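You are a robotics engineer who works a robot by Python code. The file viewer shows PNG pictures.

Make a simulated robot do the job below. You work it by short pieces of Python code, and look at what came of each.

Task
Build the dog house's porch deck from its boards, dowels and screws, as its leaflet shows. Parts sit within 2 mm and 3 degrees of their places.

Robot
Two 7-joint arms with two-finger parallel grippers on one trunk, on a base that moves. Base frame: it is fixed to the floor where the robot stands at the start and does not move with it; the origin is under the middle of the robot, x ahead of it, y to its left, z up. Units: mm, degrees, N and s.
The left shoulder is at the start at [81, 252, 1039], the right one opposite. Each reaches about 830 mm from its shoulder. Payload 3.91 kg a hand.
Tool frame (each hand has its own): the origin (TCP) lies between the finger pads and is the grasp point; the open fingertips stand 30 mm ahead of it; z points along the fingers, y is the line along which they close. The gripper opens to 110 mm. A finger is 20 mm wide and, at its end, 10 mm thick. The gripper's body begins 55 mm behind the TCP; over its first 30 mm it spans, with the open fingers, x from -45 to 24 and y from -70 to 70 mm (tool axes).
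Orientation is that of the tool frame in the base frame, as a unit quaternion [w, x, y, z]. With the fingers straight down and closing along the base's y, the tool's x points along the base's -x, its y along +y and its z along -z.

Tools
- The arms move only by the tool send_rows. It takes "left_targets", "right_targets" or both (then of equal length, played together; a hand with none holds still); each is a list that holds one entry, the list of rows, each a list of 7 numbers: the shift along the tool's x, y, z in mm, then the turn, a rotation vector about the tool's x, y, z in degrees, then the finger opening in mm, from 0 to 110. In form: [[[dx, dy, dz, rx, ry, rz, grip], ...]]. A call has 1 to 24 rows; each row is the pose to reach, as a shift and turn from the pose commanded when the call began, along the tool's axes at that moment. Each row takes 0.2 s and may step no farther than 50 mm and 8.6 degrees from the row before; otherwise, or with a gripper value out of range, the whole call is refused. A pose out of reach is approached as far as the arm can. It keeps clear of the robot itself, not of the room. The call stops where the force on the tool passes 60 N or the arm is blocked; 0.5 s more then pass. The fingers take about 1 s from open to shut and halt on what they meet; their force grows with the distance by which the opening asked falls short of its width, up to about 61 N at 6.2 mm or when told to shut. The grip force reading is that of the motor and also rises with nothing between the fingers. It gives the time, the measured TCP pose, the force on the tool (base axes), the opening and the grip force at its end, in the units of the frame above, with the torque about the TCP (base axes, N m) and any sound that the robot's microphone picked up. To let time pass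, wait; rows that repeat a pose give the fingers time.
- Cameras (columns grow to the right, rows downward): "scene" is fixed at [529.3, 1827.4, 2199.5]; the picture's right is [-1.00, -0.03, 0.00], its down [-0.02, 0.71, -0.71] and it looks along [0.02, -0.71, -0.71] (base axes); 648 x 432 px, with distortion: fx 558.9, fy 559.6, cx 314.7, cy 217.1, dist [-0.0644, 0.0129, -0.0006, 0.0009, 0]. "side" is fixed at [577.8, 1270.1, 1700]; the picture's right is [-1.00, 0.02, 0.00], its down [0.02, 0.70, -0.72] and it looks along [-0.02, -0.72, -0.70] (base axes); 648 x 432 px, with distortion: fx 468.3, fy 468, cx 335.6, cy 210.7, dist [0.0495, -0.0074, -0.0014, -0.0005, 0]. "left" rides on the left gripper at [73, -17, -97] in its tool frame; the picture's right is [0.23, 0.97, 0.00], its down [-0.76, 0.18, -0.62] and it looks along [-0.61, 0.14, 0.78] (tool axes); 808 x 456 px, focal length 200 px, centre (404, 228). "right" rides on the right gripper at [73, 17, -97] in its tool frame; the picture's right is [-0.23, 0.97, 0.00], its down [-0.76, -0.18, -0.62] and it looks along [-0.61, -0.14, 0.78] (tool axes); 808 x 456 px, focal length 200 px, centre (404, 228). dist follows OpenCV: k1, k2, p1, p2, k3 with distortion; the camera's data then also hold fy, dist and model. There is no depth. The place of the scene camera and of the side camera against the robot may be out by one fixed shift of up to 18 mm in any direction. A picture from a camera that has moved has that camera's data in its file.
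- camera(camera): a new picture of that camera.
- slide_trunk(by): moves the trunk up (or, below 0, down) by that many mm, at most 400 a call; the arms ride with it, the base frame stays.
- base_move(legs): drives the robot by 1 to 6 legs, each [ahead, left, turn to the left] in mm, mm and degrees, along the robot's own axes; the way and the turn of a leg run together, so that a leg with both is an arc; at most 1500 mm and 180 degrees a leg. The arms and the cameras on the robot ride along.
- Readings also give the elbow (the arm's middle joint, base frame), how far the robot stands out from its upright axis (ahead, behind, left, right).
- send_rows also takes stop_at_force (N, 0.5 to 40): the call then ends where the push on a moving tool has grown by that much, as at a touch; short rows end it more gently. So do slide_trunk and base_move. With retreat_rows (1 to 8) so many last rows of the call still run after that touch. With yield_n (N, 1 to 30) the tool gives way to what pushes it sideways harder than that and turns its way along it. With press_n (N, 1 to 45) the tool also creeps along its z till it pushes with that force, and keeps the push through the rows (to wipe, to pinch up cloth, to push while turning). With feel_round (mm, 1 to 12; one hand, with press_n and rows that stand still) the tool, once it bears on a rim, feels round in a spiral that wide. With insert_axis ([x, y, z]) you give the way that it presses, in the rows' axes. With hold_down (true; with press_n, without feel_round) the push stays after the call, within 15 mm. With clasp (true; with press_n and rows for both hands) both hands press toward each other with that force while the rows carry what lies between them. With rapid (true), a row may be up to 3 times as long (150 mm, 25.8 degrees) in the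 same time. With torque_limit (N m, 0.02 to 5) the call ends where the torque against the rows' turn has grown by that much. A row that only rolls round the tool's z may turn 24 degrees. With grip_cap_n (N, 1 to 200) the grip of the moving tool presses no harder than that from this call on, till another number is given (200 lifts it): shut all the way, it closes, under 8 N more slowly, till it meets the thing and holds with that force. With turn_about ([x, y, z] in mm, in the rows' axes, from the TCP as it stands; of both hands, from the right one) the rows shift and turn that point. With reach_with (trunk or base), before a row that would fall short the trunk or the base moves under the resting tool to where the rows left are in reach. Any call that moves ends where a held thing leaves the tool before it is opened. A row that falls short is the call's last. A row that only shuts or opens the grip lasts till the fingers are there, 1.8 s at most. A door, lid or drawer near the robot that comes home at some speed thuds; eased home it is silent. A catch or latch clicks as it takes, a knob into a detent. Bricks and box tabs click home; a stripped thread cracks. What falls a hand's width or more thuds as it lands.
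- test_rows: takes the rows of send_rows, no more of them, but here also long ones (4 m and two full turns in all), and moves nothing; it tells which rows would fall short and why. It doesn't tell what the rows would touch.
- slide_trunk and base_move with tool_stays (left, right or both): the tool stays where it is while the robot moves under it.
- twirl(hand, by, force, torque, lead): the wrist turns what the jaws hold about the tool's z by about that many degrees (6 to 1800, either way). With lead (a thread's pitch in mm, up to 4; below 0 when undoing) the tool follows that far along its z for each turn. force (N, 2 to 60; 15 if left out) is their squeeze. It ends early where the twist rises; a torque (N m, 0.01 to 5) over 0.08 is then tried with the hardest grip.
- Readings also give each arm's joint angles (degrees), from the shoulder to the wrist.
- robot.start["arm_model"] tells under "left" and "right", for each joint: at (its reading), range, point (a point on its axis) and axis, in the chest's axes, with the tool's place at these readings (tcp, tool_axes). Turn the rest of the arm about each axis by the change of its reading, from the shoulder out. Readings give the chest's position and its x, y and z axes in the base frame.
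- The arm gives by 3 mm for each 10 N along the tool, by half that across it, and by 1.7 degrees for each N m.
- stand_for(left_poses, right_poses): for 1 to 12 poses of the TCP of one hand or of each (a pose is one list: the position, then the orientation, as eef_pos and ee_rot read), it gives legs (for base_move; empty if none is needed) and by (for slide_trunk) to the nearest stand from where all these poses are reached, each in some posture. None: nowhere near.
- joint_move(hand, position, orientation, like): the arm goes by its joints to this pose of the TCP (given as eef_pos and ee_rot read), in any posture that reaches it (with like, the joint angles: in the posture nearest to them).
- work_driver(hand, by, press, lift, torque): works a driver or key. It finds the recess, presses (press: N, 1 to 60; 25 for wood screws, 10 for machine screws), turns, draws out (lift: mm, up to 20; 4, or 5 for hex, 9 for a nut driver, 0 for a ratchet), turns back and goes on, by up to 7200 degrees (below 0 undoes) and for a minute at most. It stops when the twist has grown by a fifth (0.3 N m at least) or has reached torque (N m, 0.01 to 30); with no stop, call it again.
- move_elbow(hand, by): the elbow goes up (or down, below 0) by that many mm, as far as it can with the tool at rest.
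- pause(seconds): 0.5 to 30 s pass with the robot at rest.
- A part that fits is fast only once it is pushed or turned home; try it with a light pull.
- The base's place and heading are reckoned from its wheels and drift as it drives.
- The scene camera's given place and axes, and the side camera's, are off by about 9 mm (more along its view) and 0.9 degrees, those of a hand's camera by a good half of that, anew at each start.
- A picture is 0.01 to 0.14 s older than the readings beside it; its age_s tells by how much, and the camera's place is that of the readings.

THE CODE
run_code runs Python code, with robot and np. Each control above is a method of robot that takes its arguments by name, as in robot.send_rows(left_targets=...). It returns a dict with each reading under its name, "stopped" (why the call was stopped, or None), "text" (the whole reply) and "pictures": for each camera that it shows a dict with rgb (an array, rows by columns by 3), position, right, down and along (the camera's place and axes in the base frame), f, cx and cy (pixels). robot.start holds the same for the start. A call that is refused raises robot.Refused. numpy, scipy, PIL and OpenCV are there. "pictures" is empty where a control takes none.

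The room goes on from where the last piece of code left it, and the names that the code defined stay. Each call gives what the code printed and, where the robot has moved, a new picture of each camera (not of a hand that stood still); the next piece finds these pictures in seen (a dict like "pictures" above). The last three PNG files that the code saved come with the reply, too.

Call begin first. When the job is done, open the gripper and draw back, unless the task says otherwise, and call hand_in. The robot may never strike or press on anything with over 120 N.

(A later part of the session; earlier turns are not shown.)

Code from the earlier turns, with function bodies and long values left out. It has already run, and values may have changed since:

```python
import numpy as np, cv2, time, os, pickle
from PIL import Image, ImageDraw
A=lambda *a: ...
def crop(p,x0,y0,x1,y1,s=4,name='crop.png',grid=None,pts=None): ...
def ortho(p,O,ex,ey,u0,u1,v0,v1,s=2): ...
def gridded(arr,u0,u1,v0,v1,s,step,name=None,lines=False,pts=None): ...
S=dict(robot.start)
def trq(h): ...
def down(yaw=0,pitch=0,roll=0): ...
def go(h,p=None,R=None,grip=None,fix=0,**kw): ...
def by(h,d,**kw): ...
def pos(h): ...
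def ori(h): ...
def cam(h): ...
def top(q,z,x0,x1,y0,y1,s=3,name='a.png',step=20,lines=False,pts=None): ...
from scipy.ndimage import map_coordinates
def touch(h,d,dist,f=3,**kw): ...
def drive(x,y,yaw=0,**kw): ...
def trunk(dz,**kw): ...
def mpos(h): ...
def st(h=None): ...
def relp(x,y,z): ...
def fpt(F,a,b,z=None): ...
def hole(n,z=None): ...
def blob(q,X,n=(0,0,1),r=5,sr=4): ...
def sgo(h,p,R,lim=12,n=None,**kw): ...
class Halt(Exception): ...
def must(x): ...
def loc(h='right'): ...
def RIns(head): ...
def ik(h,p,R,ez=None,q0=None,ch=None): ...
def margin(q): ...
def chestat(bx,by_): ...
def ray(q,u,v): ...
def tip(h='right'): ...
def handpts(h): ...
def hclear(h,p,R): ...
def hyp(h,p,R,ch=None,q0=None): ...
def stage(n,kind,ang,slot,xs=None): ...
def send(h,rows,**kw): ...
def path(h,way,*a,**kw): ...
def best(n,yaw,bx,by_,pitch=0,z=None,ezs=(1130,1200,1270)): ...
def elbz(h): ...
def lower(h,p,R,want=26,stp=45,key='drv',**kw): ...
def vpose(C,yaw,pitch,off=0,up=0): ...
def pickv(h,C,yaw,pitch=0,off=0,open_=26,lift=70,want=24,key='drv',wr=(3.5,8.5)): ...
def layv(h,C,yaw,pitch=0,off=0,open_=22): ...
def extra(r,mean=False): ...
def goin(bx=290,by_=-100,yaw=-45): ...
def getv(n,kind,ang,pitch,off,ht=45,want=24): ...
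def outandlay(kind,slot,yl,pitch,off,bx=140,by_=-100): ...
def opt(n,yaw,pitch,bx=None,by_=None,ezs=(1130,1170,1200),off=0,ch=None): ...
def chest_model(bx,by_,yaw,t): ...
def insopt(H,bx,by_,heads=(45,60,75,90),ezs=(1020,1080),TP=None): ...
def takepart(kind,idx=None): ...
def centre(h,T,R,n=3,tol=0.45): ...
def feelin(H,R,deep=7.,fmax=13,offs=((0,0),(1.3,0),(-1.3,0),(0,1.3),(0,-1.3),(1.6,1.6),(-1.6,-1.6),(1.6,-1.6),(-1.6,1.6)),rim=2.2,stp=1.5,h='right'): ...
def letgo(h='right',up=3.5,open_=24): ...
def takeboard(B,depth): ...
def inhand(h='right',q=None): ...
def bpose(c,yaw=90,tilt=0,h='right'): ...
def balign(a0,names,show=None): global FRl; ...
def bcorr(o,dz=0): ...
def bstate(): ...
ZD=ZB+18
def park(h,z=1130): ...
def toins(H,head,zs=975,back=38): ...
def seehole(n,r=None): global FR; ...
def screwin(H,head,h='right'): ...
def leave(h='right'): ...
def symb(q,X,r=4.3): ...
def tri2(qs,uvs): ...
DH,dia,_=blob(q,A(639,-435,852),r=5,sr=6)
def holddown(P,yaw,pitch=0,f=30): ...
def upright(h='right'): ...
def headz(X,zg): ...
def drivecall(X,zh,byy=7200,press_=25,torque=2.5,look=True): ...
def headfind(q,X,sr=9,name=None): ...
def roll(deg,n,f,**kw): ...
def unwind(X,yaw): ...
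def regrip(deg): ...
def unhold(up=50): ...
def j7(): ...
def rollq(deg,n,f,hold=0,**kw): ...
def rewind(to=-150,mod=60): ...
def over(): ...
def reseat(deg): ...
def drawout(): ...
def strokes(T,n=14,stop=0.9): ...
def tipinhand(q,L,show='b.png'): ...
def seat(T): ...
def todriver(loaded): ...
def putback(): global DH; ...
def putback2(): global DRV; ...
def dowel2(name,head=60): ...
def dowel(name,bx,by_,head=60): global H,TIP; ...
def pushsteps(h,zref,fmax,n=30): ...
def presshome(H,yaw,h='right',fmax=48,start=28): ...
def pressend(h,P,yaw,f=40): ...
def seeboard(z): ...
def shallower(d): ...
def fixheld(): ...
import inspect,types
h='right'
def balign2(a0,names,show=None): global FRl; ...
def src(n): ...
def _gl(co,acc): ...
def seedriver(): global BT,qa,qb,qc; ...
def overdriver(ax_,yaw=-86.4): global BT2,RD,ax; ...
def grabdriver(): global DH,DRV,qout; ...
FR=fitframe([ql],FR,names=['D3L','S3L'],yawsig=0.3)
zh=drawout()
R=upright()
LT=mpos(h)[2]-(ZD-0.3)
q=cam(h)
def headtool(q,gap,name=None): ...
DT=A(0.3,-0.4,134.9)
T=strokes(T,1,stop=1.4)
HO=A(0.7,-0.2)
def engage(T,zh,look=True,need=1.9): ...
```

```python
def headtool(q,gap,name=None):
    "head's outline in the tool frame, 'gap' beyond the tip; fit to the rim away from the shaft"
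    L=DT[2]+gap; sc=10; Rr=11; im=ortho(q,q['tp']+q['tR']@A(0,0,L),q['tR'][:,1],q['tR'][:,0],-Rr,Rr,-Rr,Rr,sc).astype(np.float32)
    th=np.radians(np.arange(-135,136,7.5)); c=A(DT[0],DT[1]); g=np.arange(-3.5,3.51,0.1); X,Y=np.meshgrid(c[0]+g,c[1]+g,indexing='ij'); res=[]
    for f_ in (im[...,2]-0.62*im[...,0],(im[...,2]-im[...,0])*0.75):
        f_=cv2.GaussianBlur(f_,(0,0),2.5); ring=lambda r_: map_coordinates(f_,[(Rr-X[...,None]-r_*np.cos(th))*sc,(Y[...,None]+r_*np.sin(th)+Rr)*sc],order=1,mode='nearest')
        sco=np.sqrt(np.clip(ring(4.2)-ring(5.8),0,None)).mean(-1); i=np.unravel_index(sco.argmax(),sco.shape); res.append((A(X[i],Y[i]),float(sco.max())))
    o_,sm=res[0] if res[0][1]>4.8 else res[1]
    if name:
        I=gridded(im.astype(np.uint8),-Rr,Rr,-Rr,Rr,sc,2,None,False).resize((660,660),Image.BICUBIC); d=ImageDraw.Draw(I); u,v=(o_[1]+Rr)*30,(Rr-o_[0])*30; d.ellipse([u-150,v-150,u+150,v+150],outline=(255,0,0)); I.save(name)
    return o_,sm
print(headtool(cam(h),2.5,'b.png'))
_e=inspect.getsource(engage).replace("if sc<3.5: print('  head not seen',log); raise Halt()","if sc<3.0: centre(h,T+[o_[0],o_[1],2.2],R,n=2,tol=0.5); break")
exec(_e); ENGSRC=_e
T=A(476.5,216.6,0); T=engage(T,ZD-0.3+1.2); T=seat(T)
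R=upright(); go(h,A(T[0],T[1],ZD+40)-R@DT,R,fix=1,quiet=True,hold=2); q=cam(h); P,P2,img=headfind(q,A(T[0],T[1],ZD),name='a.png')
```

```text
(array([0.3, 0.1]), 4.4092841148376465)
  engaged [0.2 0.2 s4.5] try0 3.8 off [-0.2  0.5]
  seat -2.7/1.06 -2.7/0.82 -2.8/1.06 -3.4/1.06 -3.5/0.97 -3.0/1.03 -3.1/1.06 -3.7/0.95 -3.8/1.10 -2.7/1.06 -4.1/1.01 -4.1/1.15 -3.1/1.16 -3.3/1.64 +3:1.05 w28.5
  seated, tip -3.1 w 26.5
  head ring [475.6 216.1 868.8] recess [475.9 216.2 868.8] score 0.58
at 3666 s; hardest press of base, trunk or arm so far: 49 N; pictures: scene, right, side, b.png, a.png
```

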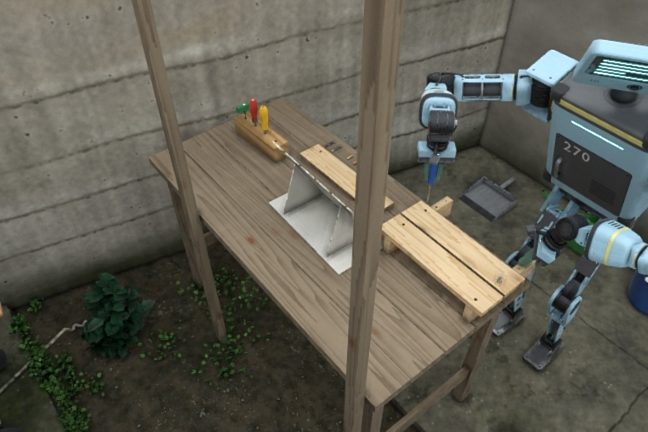

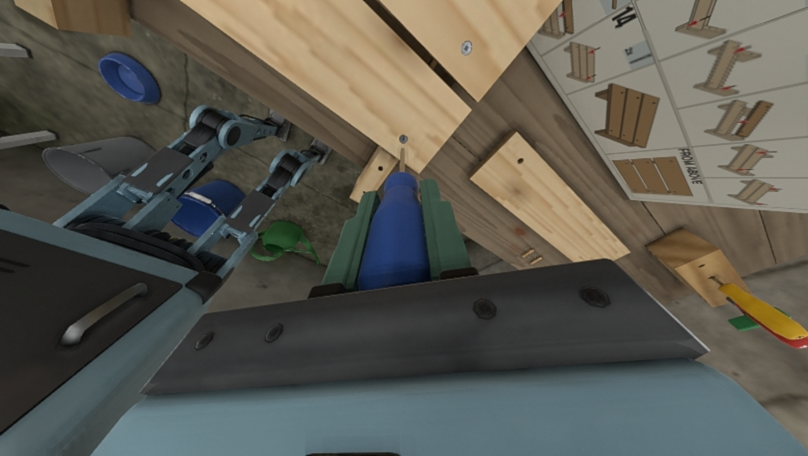

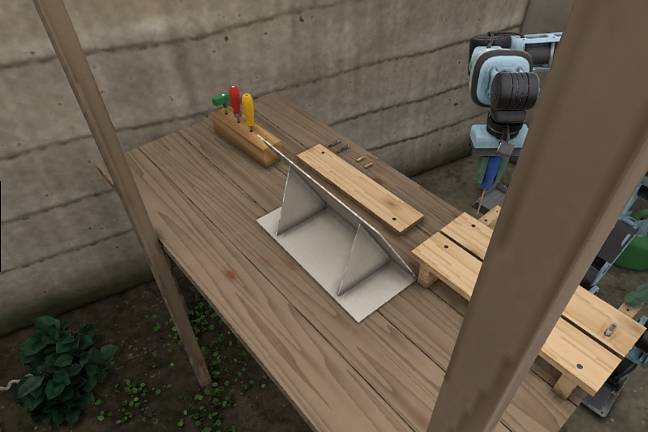

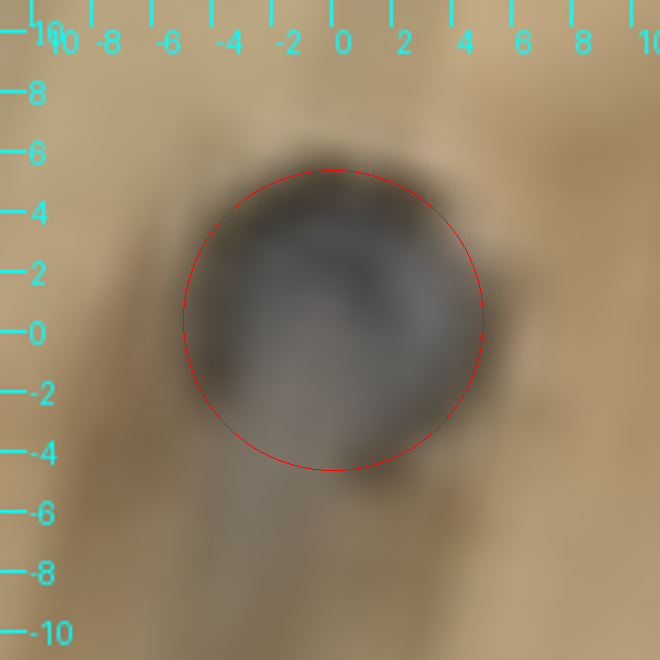

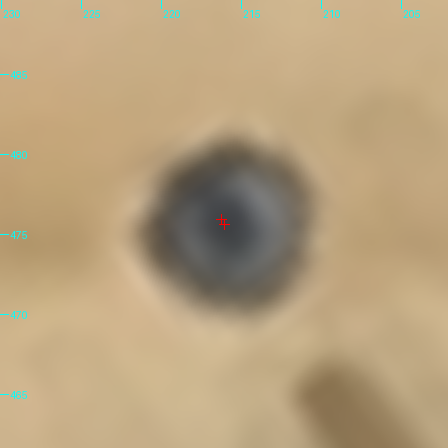

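```python
by(h,[0,0,30],quiet=True); R=unwind(fpt(FR,0,-40,ZD+70),-60); q=cam(h); tipinhand(q,134.9,'b.png'); print(S['right_width'])
HS=hole('S2L',ZD+28); must(sgo(h,HS+[0,0,36]-R@DT,R,fix=1,hold=3)); q=cam(h); P,P2,img=headfind(q,HS,name='a.png'); st()
pl=handpts('left'); pl=np.asarray([p_[0] if isinstance(p_,tuple) else p_ for p_ in pl]); print(np.c_[pl,np.linalg.norm(pl[:,:2]-P[:2],axis=1)].round())
```

```text
26.5
  head ring [524.  569.8 896.8] recess [524.  569.2 896.8] score 0.91
L p [395.1 571.3 880.5] z [ 0.231 -0.375 -0.898] y [-0.864 -0.503 -0.012] w 0.1 F [-0.6  0.2 29.8] T [-0.08  0.   -0.01] j [  99   33 -108  120 -128   54   40] elb [ 333.  936. 1144.]
R p [ 526.   569.6 1068. ] z [-0.001 -0.002 -1.   ] y [ 0.866  0.5   -0.002] w 26.5 F [-0.7  0.1 -0.3] T [0.01 0.06 0.02] j [109   0 -80  67 -93  99 -54] elb [ 378.  305. 1214.]
[[ -45.  -70.  -55.  856.]
 [ -45.  -70.  -85.  856.]
 [ -45.  -70. -120.  856.]
 [ -45.  -50.  -55.  841.]
 [ -45.  -50.  -85.  841.]
 [ -45.  -50. -120.  841.]
 [ -45.  -30.  -55.  827.]
 [ -45.  -30.  -85.  827.]
 [ -45.  -30. -120.  827.]
 [ -45.  -10.  -55.  812.]
 [ -45.  -10.  -85.  812.]
 [ -45.  -10. -120.  812.]
 [ -45.   10.  -55.  798.]
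 [ -45.   10.  -85.  798.]
 [ -45.   10. -120.  798.]
 [ -45.   30.  -55.  784.]
 [ -45.   30.  -85.  784.]
 [ -45.   30. -120.  784.]
 [ -45.   50.  -55.  771.]
 [ -45.   50.  -85.  771.]
 [ -45.   50. -120.  771.]
 [ -45.   70.  -55.  757.]
 [ -45.   70.  -85.  757.]
 [ -45.   70. -120.  757.]
 [ -10.  -70.  -55.  833.]
 [ -10.  -70.  -85.  833.]
 [ -10.  -70. -120.  833.]
 [ -10.  -50.  -55.  818.]
 [ -10.  -50.  -85.  818.]
 [ -10.  -50. -120.  818.]
 [ -10.  -30.  -55.  803.]
 [ -10.  -30.  -85.  803.]
 [ -10.  -30. -120.  803.]
 [ -10.  -10.  -55.  788.]
 [ -10.  -10.  -85.  788.]
 [ -10.  -10. -120.  788.]
 [ -10.   10.  -55.  774.]
 [ -10.   10.  -85.  774.]
 [ -10.   10. -120.  774.]
 [ -10.   30.  -55.  759.]
 [ -10.   30.  -85.  759.]
 [ -10.   30. -120.  759.]
 [ -10.   50.  -55.  745.]
 [ -10.   50.  -85.  745.]
 [ -10.   50. -120.  745.]
 [ -10.   70.  -55.  731.]
 [ -10.   70.  -85.  731.]
 [ -10.   70. -120.  731.]
 [  24.  -70.  -55.  812.]
 [  24.  -70.  -85.  812.]
 [  24.  -70. -120.  812.]
 [  24.  -50.  -55.  796.]
 [  24.  -50.  -85.  796.]
 [  24.  -50. -120.  796.]
 [  24.  -30.  -55.  781.]
 [  24.  -30.  -85.  781.]
 [  24.  -30. -120.  781.]
 [  24.  -10.  -55.  766.]
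 [  24.  -10.  -85.  766.]
 [  24.  -10. -120.  766.]
 [  24.   10.  -55.  751.]
 [  24.   10.  -85.  751.]
 [  24.   10. -120.  751.]
 [  24.   30.  -55.  736.]
 [  24.   30.  -85.  736.]
 [  24.   30. -120.  736.]
 [  24.   50.  -55.  721.]
 [  24.   50.  -85.  721.]
 [  24.   50. -120.  721.]
 [  24.   70.  -55.  707.]
 [  24.   70.  -85.  707.]
 [  24.   70. -120.  707.]
 [  58.  -45. -122.  771.]
 [  58.  -45.  -82.  771.]
 [  58.  -17. -122.  749.]
 [  58.  -17.  -82.  749.]
 [  58.   11. -122.  728.]
 [  58.   11.  -82.  728.]
 [  93.  -45. -122.  751.]
 [  93.  -45.  -82.  751.]
 [  93.  -17. -122.  728.]
 [  93.  -17.  -82.  728.]
 [  93.   11. -122.  706.]
 [  93.   11.  -82.  706.]
 [  50.    0. -150.  741.]
 [  50.    0. -200.  741.]
 [  50.    0. -250.  741.]
 [  50.    0. -300.  741.]
 [  43.   25. -150.  727.]
 [  43.   25. -200.  727.]
 [  43.   25. -250.  727.]
 [  43.   25. -300.  727.]
 [  25.   43. -150.  725.]
 [  25.   43. -200.  725.]
 [  25.   43. -250.  725.]
 [  25.   43. -300.  725.]
 [   0.   50. -150.  738.]
 [   0.   50. -200.  738.]
 [   0.   50. -250.  738.]
 [   0.   50. -300.  738.]
 [ -25.   43. -150.  761.]
 [ -25.   43. -200.  761.]
 [ -25.   43. -250.  761.]
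 [ -25.   43. -300.  761.]
 [ -43.   25. -150.  787.]
 [ -43.   25. -200.  787.]
 [ -43.   25. -250.  787.]
 [ -43.   25. -300.  787.]
 [ -50.    0. -150.  809.]
 [ -50.    0. -200.  809.]
 [ -50.    0. -250.  809.]
 [ -50.    0. -300.  809.]
 [ -43.  -25. -150.  822.]
 [ -43.  -25. -200.  822.]
 [ -43.  -25. -250.  822.]
 [ -43.  -25. -300.  822.]
 [ -25.  -43. -150.  823.]
 [ -25.  -43. -200.  823.]
 [ -25.  -43. -250.  823.]
 [ -25.  -43. -300.  823.]
 [  -0.  -50. -150.  812.]
 [  -0.  -50. -200.  812.]
 [  -0.  -50. -250.  812.]
 [  -0.  -50. -300.  812.]
 [  25.  -43. -150.  790.]
 [  25.  -43. -200.  790.]
 [  25.  -43. -250.  790.]
 [  25.  -43. -300.  790.]
 [  43.  -25. -150.  765.]
 [  43.  -25. -200.  765.]
 [  43.  -25. -250.  765.]
 [  43.  -25. -300.  765.]]
at 3674 s; hardest press of base, trunk or arm so far: 49 N; pictures: scene, right, side, b.png, a.png
```

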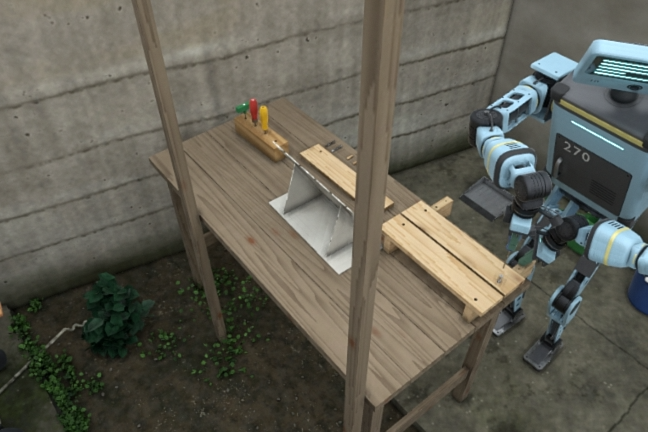

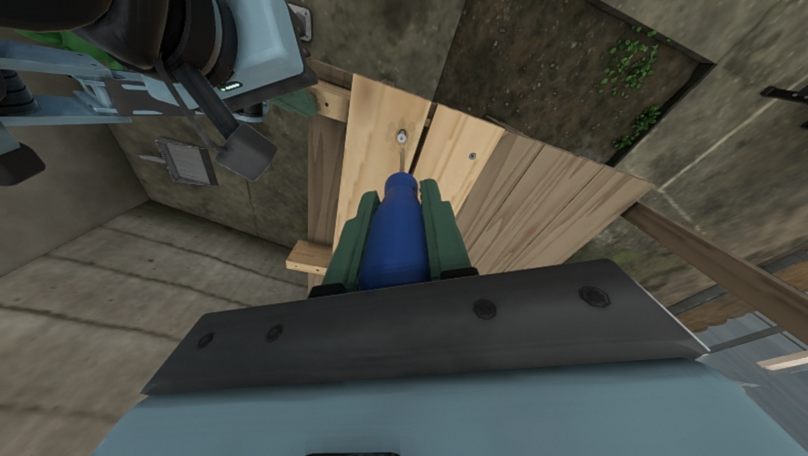

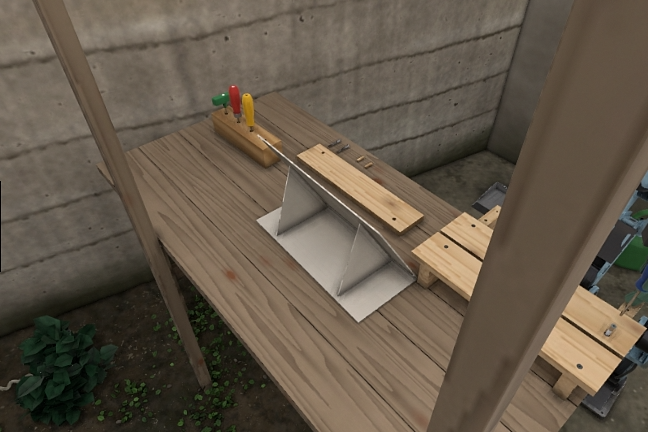

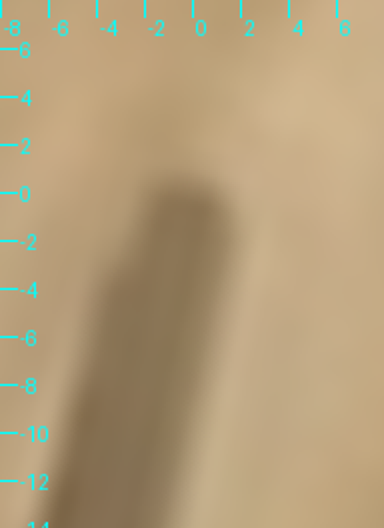

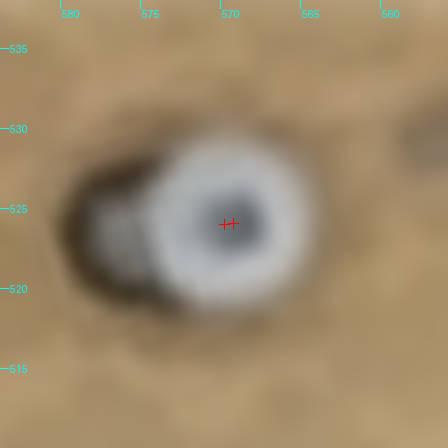

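```python
def sweepclear(X,hh='left'):
    pl=np.asarray(handpts(hh))@ori(hh).T+pos(hh); pr=np.asarray(handpts('right')); rr=np.hypot(pr[:,0],pr[:,1]); out=[]
    for dz in (-3,12,28):
        zr=ZD+dz+DT[2]-pr[:,2]; rl=np.hypot(*(pl[:,:2]-X[:2]).T)
        out.append(np.hypot(np.clip(rl[:,None]-rr[None],0,None),pl[:,2][:,None]-zr[None]).min().round())
    return out
print('sweep clearance',sweepclear(P))
def tipcheck(X):
    global LT
    R=upright(); go(h,A(X[0],X[1],ZD+66)-R@DT,R,quiet=True); go(h,A(X[0],X[1],ZD+8)-R@DT,R,quiet=True,fix=1,hold=1); must(touch(h,[0,0,-1],14,1.5)['stopped']); LT=mpos(h)[2]-(ZD-0.3); print('tip length',LT.round(1),(pos(h)[2]-ZD+0.3).round(1))
    by(h,[0,0,62],quiet=True); q=cam(h); tipinhand(q,LT,'c.png')
tipcheck(fpt(FR,0,90))
```

```text
sweep clearance [np.float64(24.0), np.float64(39.0), np.float64(54.0)]
  touch: force [ 501.5  484.6 1002.8] [ 0.6 -0.1 -0.6]
tip length 134.3 134.3
at 3680 s; hardest press of base, trunk or arm so far: 49 N; pictures: scene, right, side, c.png
```

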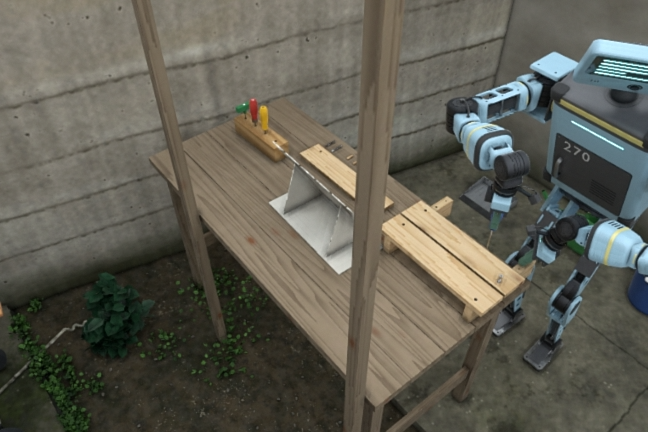

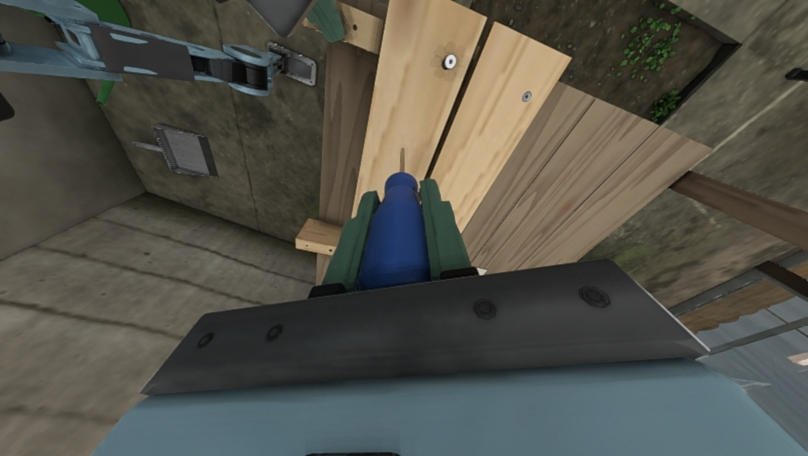

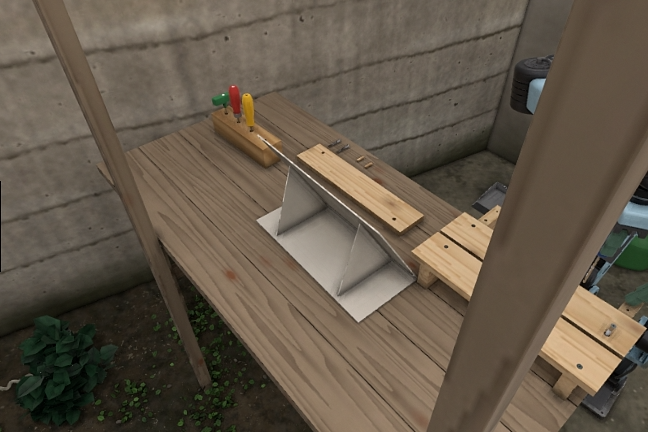

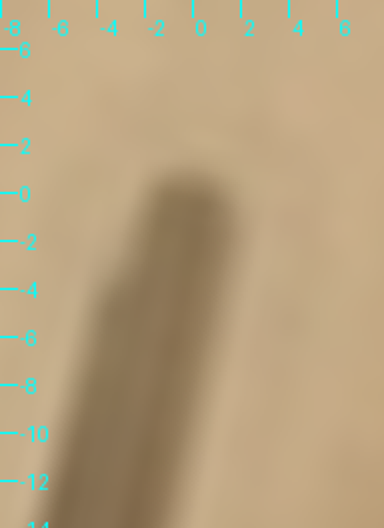

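```python
DT=A(-1.2,-0.3,134.3); TIP=DT; HO=A(-0.8,-0.2)
R=upright(); go(h,A(524,569.5,ZD+64)-R@DT,R,quiet=True)
rewind(-150,0); zh=ZD-0.3+28.2
T=engage(A(524,569.5,0),zh,'far'); T=strokes(T,6,stop=1.4)
```

```text
head ring [525.1 569.5 896.7] recess [525.3 569.7 896.7] score 0.95
  engaged [0.6 -0.4 s6.0] [0.0 -0.2 s6.7] try0 1.9 2.0/0.01 off [ 0.2 -0. ]
  stroke 0 24.7/0.21 23.4/0.21 23.0/0.24 w 26.5 F [ 1. -2. 19.] L [ 0. -0. 29.] 06:06
  engaged [0.9 -1.4 s6.4] [0.0 0.0 s6.5] try0 3.1 off [ 0.3 -0.6]
  stroke 1 23.6/0.26 23.0/0.32 22.2/0.33 w 26.5 F [-0. -2. 20.] L [ 1.  0. 29.] 06:07
  engaged [1.4 0.4 s6.8] [1.2 0.2 s6.4] [0.1 0.0 s6.7] try0 3.7 off [ 0.  -0.9]
  stroke 2 21.0/0.36 20.0/0.39 18.2/0.39 w 26.5 F [-0. -3. 23.] L [ 2.  0. 29.] 06:08
  engaged [0.0 -0.1 s6.6] try0 2.4 off [ 0.  -1.2]
  stroke 3 17.8/0.46 17.6/0.45 17.1/0.46 w 26.5 F [ 0. -2. 19.] L [ 1.  0. 28.] 06:09
  engaged [0.6 -0.1 s6.6] try0 3.8 off [ 0.6 -0.3]
  stroke 4 15.8/0.47 14.4/0.56 14.7/0.57 w 26.5 F [ 1. -2. 18.] L [ 2.  2. 29.] 06:10
  engaged [-0.3 -0.4 s6.9] try0 0.5 0.3/0.02 0.1/0.03 0.1/0.03 [1.2 -2.3 s6.7] [-0.3 -0.4 s6.8] try1 3.7 off [0.2 0.3]
  stroke 5 12.3/0.50 11.4/0.61 10.7/0.60 w 26.5 F [ 1. -3. 20.] L [ 0.  2. 29.] 06:12
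  engaged [-0.7 -1.1 s6.3] [0.0 -0.5 s7.0] try0 3.4 off [ 0.3 -0.2]
at 3784 s; hardest press of base, trunk or arm so far: 49 N; pictures: scene, right, side, a.png
```

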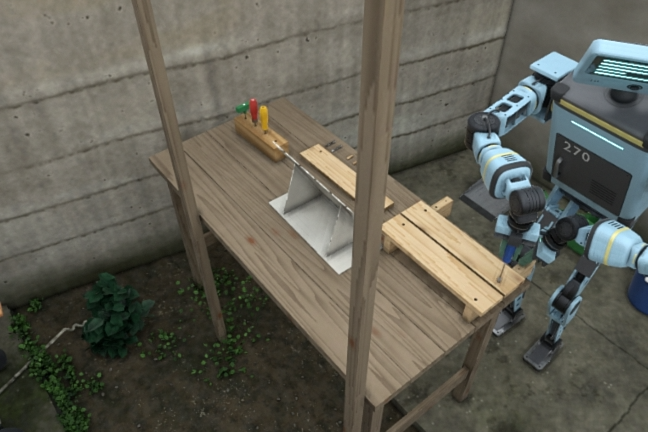

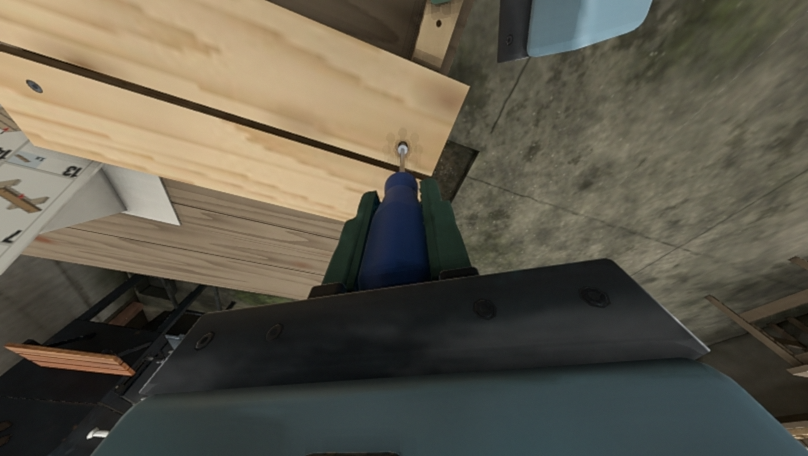

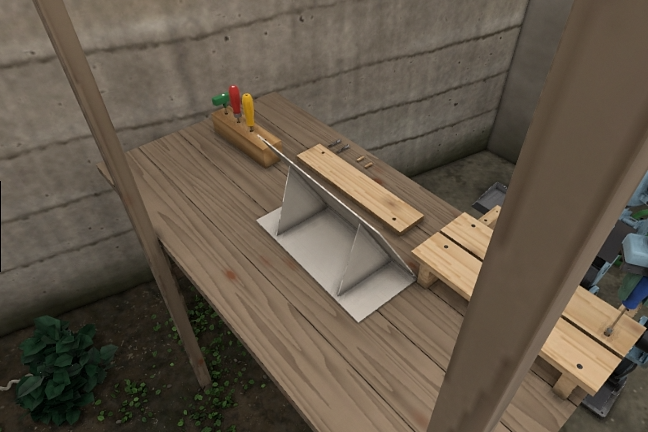

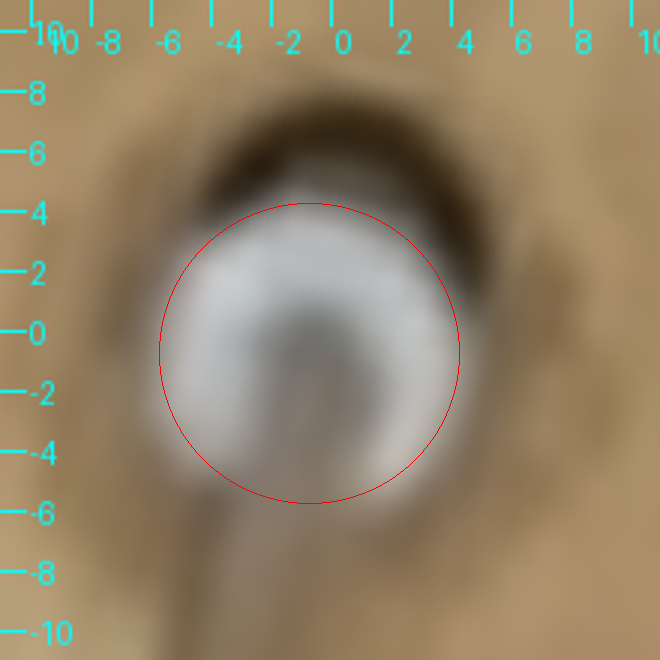

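```python
T=strokes(T,8,stop=1.4); T=seat(T)
R=upright(); go(h,A(T[0],T[1],ZD+40)-R@DT,R,fix=1,quiet=True,hold=2); q=cam(h); P,P2,img=headfind(q,A(T[0],T[1],ZD),name='a.png')
```

```text
stroke 0 10.3/0.50 9.6/0.68 9.3/0.72 w 26.5 F [-0. -2. 20.] L [ 2.  0. 29.] 06:13
  engaged [0.4 -1.1 s6.8] [0.1 0.2 s6.9] try0 3.5 off [ 0.2 -0.7]
  stroke 1 8.7/0.79 6.2/0.80 5.9/0.83 w 26.5 F [ 0. -1. 20.] L [ 1.  0. 28.] 06:14
  engaged [-0.4 -0.6 s6.4] [-0.1 -0.3 s7.1] try0 2.0 off [1.1 0.6]
  stroke 2 4.9/0.86 5.1/0.88 3.3/0.87 w 26.5 F [ 1. -2. 18.] L [ 0. -0. 29.] 06:15
  engaged [1.2 0.0 s7.1] [-0.3 -0.4 s7.0] try0 2.8 off [0.5 0.9]
  stroke 3 3.0/0.93 1.9/0.93 1.9/0.97 w 26.5 F [ 1. -2. 20.] L [ 1. -0. 27.] 06:16
  engaged [0.0 2.4 s6.1] [-0.5 0.2 s6.6] try0 3.9 off [-0.   0.7]
  stroke 4 -0.5/0.98 -0.5/0.30 -0.7/1.06 w 26.5 F [ 2.  0. 23.] L [ 3. -1. 29.] 06:17
  engaged [1.7 -0.1 s4.7] [0.1 -0.2 s4.6] try0 4.2 off [ 0.1 -0.4]
  stroke 5 -1.7/1.07 -2.3/1.10 w 26.5 F [-0. -1. 20.] L [ 2.  0. 29.] 06:18
  seat -3.2/1.10 -3.3/1.10 -3.4/1.07 -3.4/0.21 -3.5/1.06 -2.3/1.09 -2.3/1.06 -2.4/1.04 -1.3/1.07 -2.8/1.12 -2.8/1.16 -2.9/1.58 +3:1.74 w26.6 -2.9/1.95 +3:1.71 w28.1
  seated, tip -3.0 w 27.8
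  head ring [524.6 567.8 868.8] recess [525.8 567.5 868.8] score 0.75
at 3883 s; hardest press of base, trunk or arm so far: 49 N; pictures: scene, right, side, a.png
```

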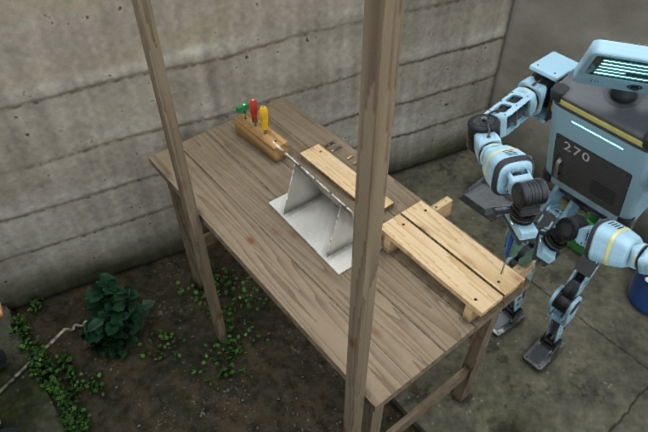

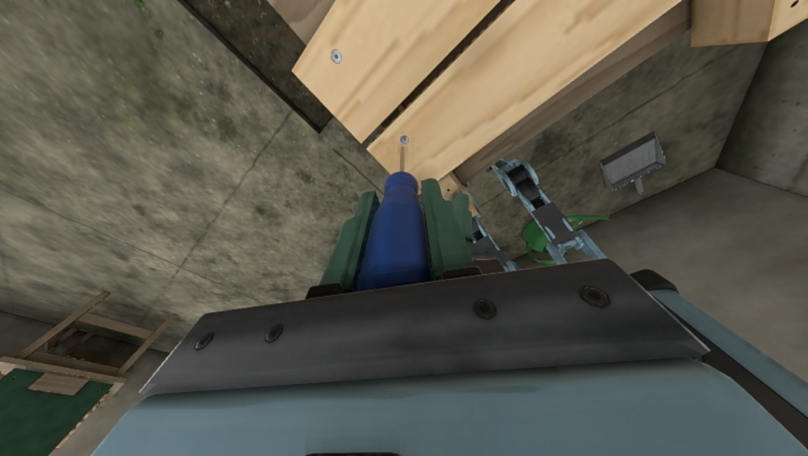

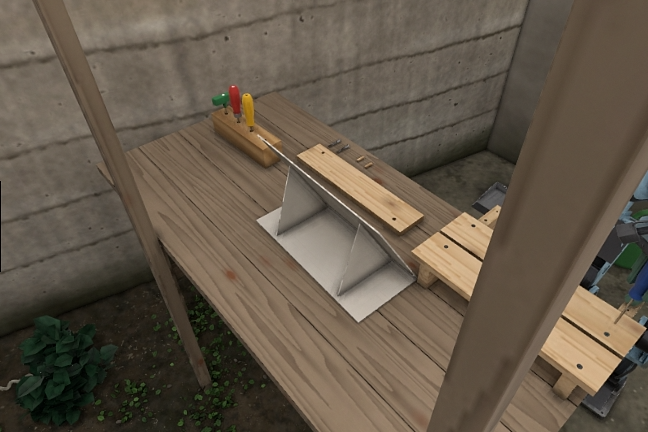

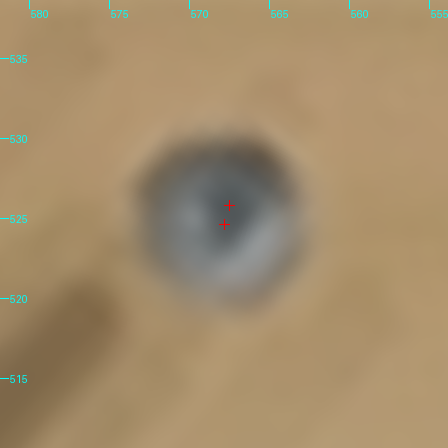

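```python
by(h,[0,0,50],quiet=True); R=unwind(fpt(FR,0,40,ZD+90),-86); q=cam(h); tipinhand(q,134.0,'b.png')
unhold(); must(sgo('left',[400,640,1000],down(70,0)))
todriver(True)
R=down(-86.2); must(sgo(h,DH+[-30,20,110]-R@DT,R)); must(sgo(h,DH+[0,0,45]-R@DT,R,fix=1,hold=2))
q=cam(h); P,dia,_=blob(q,DH,r=5,sr=9); print('  hole',P.round(1),round(float(dia),1)); top(q,852,P[0]-25,P[0]+25,P[1]-25,P[1]+25,8,'a.png',10,pts=[P]); print(S['right_width'])
```

```text
base [145.7 -38.8  -0.5] None
  localize n 72 shift [-0.54 -0.65 -0.33  0.37] med 0.06
  hole [ 637.  -435.4  852. ] 10.0
28.0
at 3911 s; hardest press of base, trunk or arm so far: 49 N; pictures: scene, right, left, side, b.png, a.png
```

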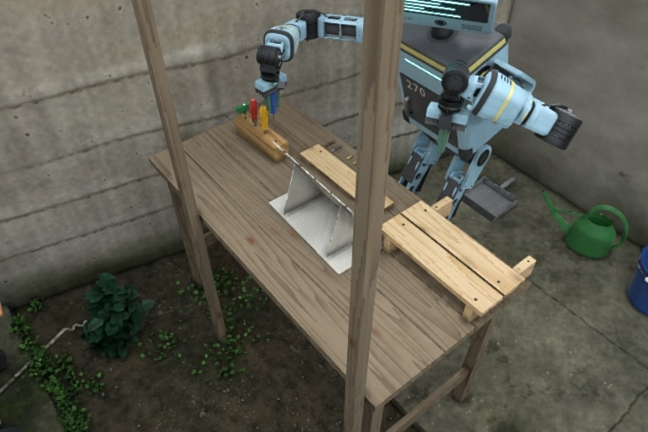

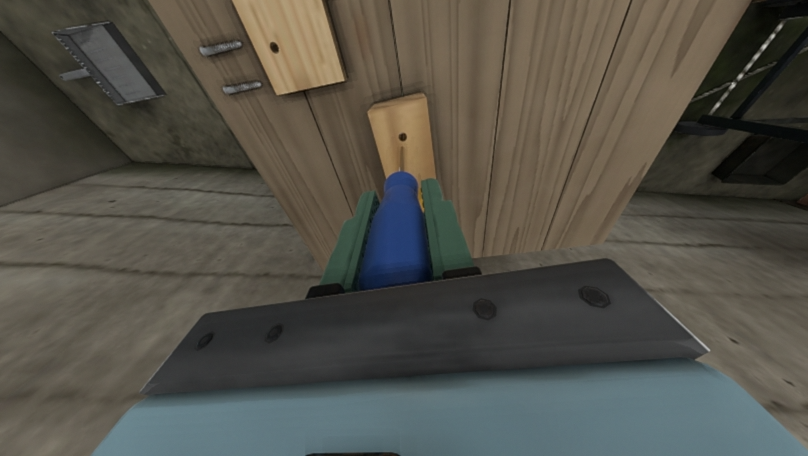

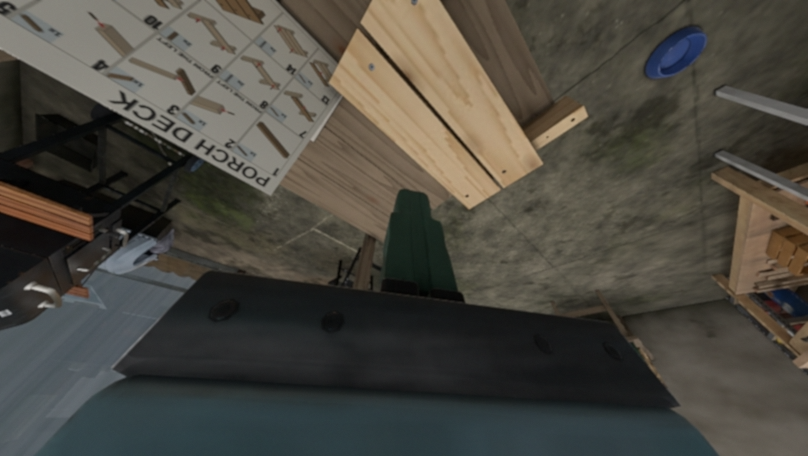

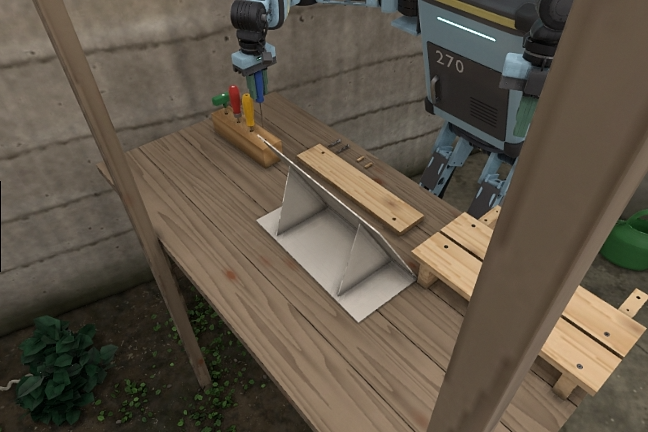

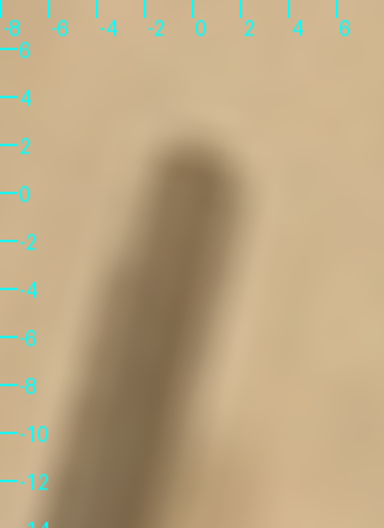

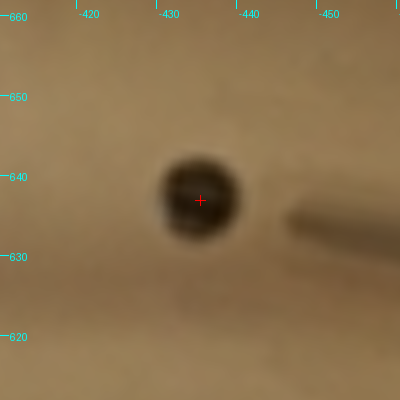

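```python
DT=A(0.2,0,134); TIP=DT; DH=P
centre(h,P+[0,0,4],R); r=touch(h,[0,0,-1],30,3); must(not r['stopped'])
putback2(); q=cam(h); crop(q,300,20,500,260,4,'a.png')
```

```text
touch: none [ 636.1 -435.   959.7] [ 0.4  0.6 -0.8]
[ 0.   -0.02 -1.  ] [ 0.1 -0.8 -0.5]
  touch: force [ 635.3 -435.3  920.3] [-0.4  2.  -1.2]
  tip [ 635.3 -437.7  786.3]
at 3932 s; hardest press of base, trunk or arm so far: 49 N; pictures: scene, right, side, a.png
```

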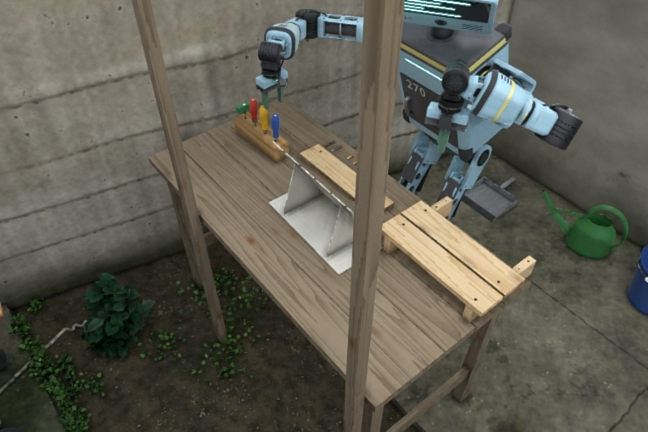

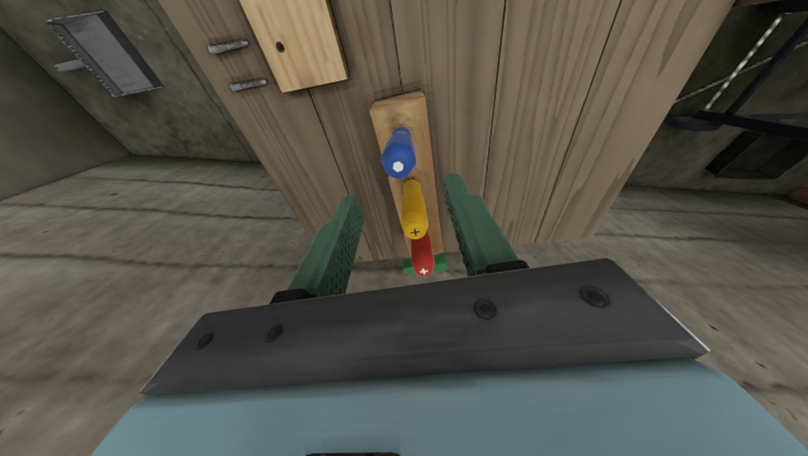

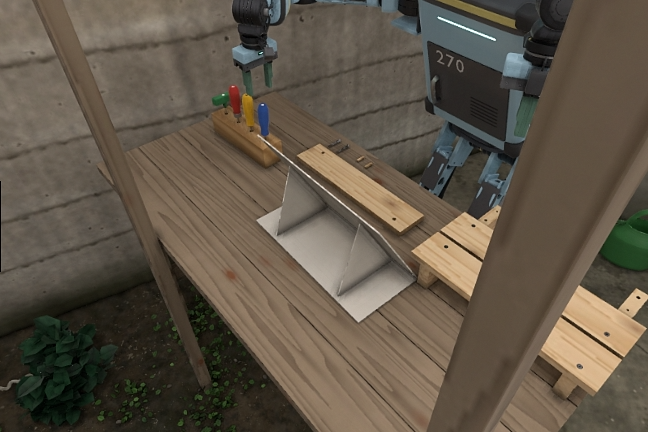

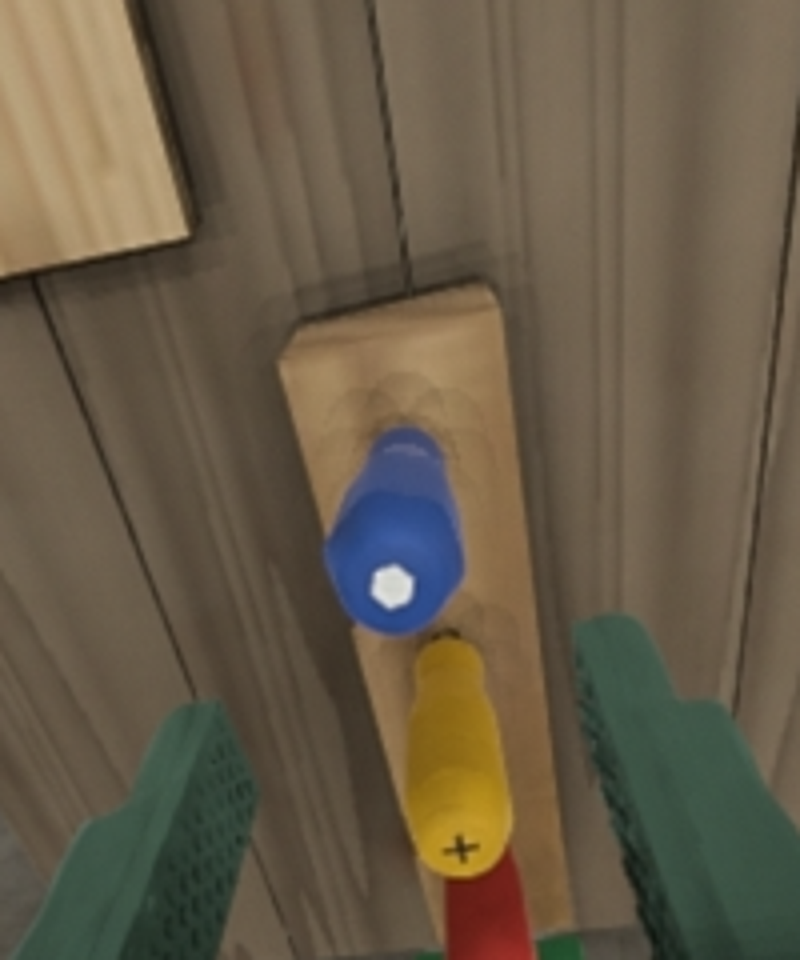

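```python
qd=cam(h); top(qd,977.5,605,665,-460,-405,10,'b.png',10)
must(sgo(h,[540,-300,1100],down(-50,0),grip=44)); must(sgo(h,relp(420,-170,1100),down(-30,10)))
drive(-15,75); trunk(-70); loc('left'); FR=A(500.5,391,-0.2)
dowel('D3R',-170,200)
```

```text
base [-18.4  71.5   0.1] None
  chest [  27.   72. 1138.] bow 27.5 None
  localize n 61 shift [-0.53 -1.63 -0.19  1.1 ] med 0.06
  base [-20.8 -62.   -0.2] None
  dowel at [ 424.6 -194.3  784.8] dir 179.7 score 0.72
  touch: force [ 407.2 -194.7  810.7] [ 1.3 -0.4 -0.1]
  ahead 17.5 side 0.6 dz 0.4
  width 5.7 5.7
  base [-167.6  199.3    0.1] None
  hole D3R [421.3 215.9 850.8] dia 7.1 was [419.9 215.3 850.8]
  frame [502.21 391.43  -0.33] D3R(0.1,-0.0) S3R(-0.1,0.0)
R p [383.1 148.7 895.2] z [ 0.435  0.75  -0.499] y [ 0.866 -0.501  0.002] w 5.7 F [ 0.1 -0.1  0.3] T [ 0.04 -0.02  0.  ] j [  89   42  -77  107 -117   30    5] elb [ 132. -251. 1002.]
at 3971 s; hardest press of base, trunk or arm so far: 49 N; pictures: scene, right, left, side, b.png, a.png
```

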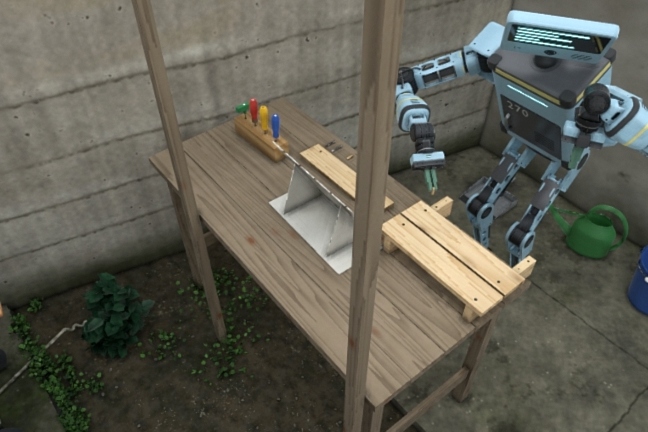

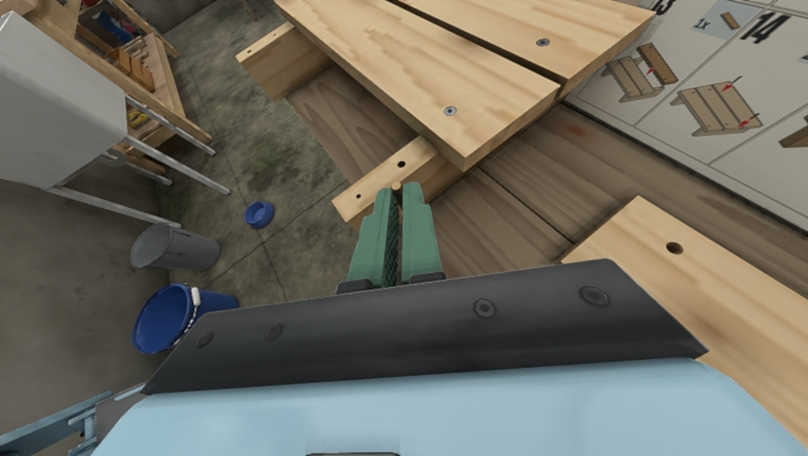

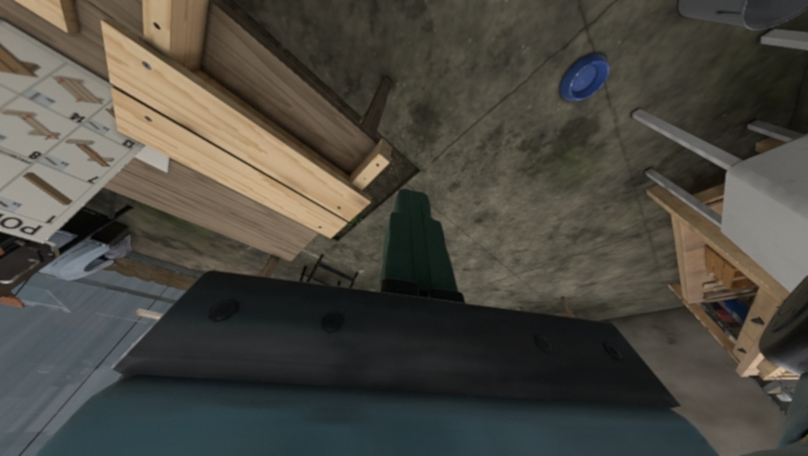

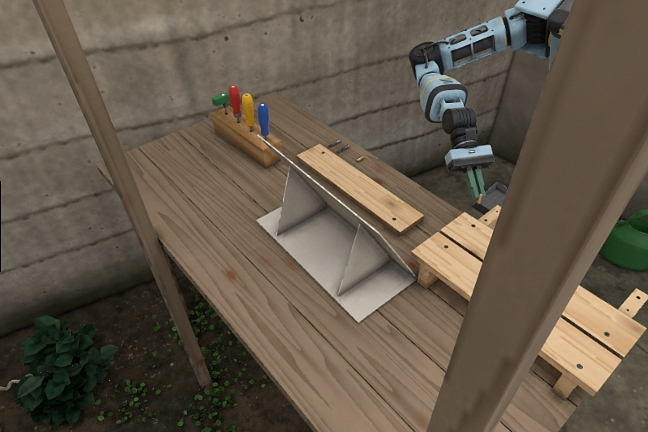

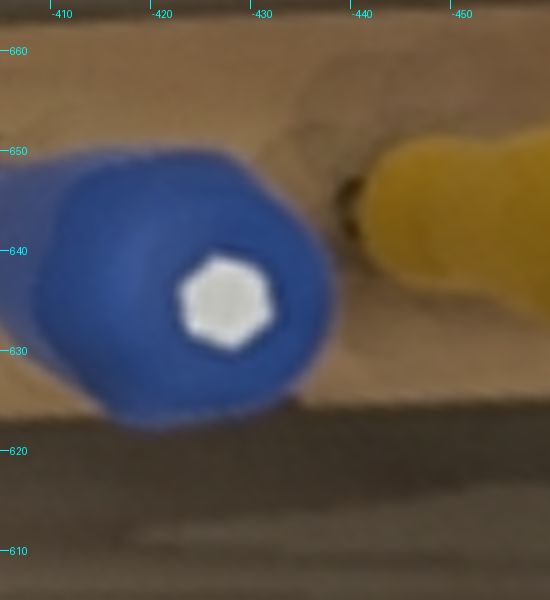

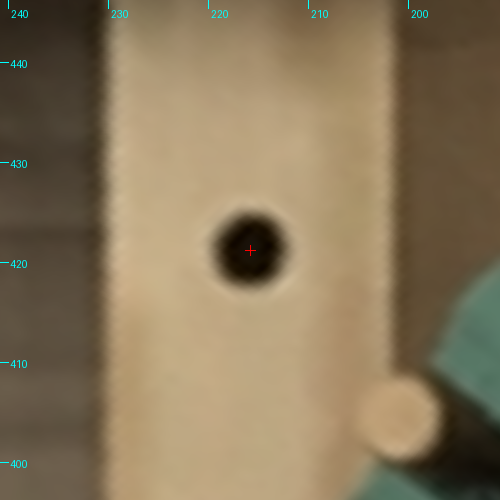

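```python
dowel2('D3R')
```

```text
try (0, 0) (0.8,0.1) d-2.6 F0,-0,-1 ; (0.3,-1.4) d0.2 F-1,1,1 ; (-0.5,2.2) d-0.3 F0,0,-0 ; (0.6,-0.4) d1.7 F-0,0,-0 ; (-1.6,-1.2) d5.7 F-0,-1,-1 ; (-0.1,-0.9) d4.5 F-0,-1,3 ; (-0.4,-0.2) d5.7 F-4,-0,2 ; (-1.6,-0.3) d8.1 F-3,-2,5
  off by [ 0.8 -3.2 -0.6] 0.4
  touch: force [420.3 216.6 907. ] [-0.1  0.6  1. ]
  pushed 24.9/7 22.0/11 20.1/17 18.2/22 15.9/26 14.1/31 13.7/32 13.6/35 13.3/36 11.9/37 11.4/39 10.0/40 10.5/43 10.5/46 10.5/50 relaxed 9.2
at 4007 s; hardest press of base, trunk or arm so far: 49 N; pictures: scene, right, side, b.png
```

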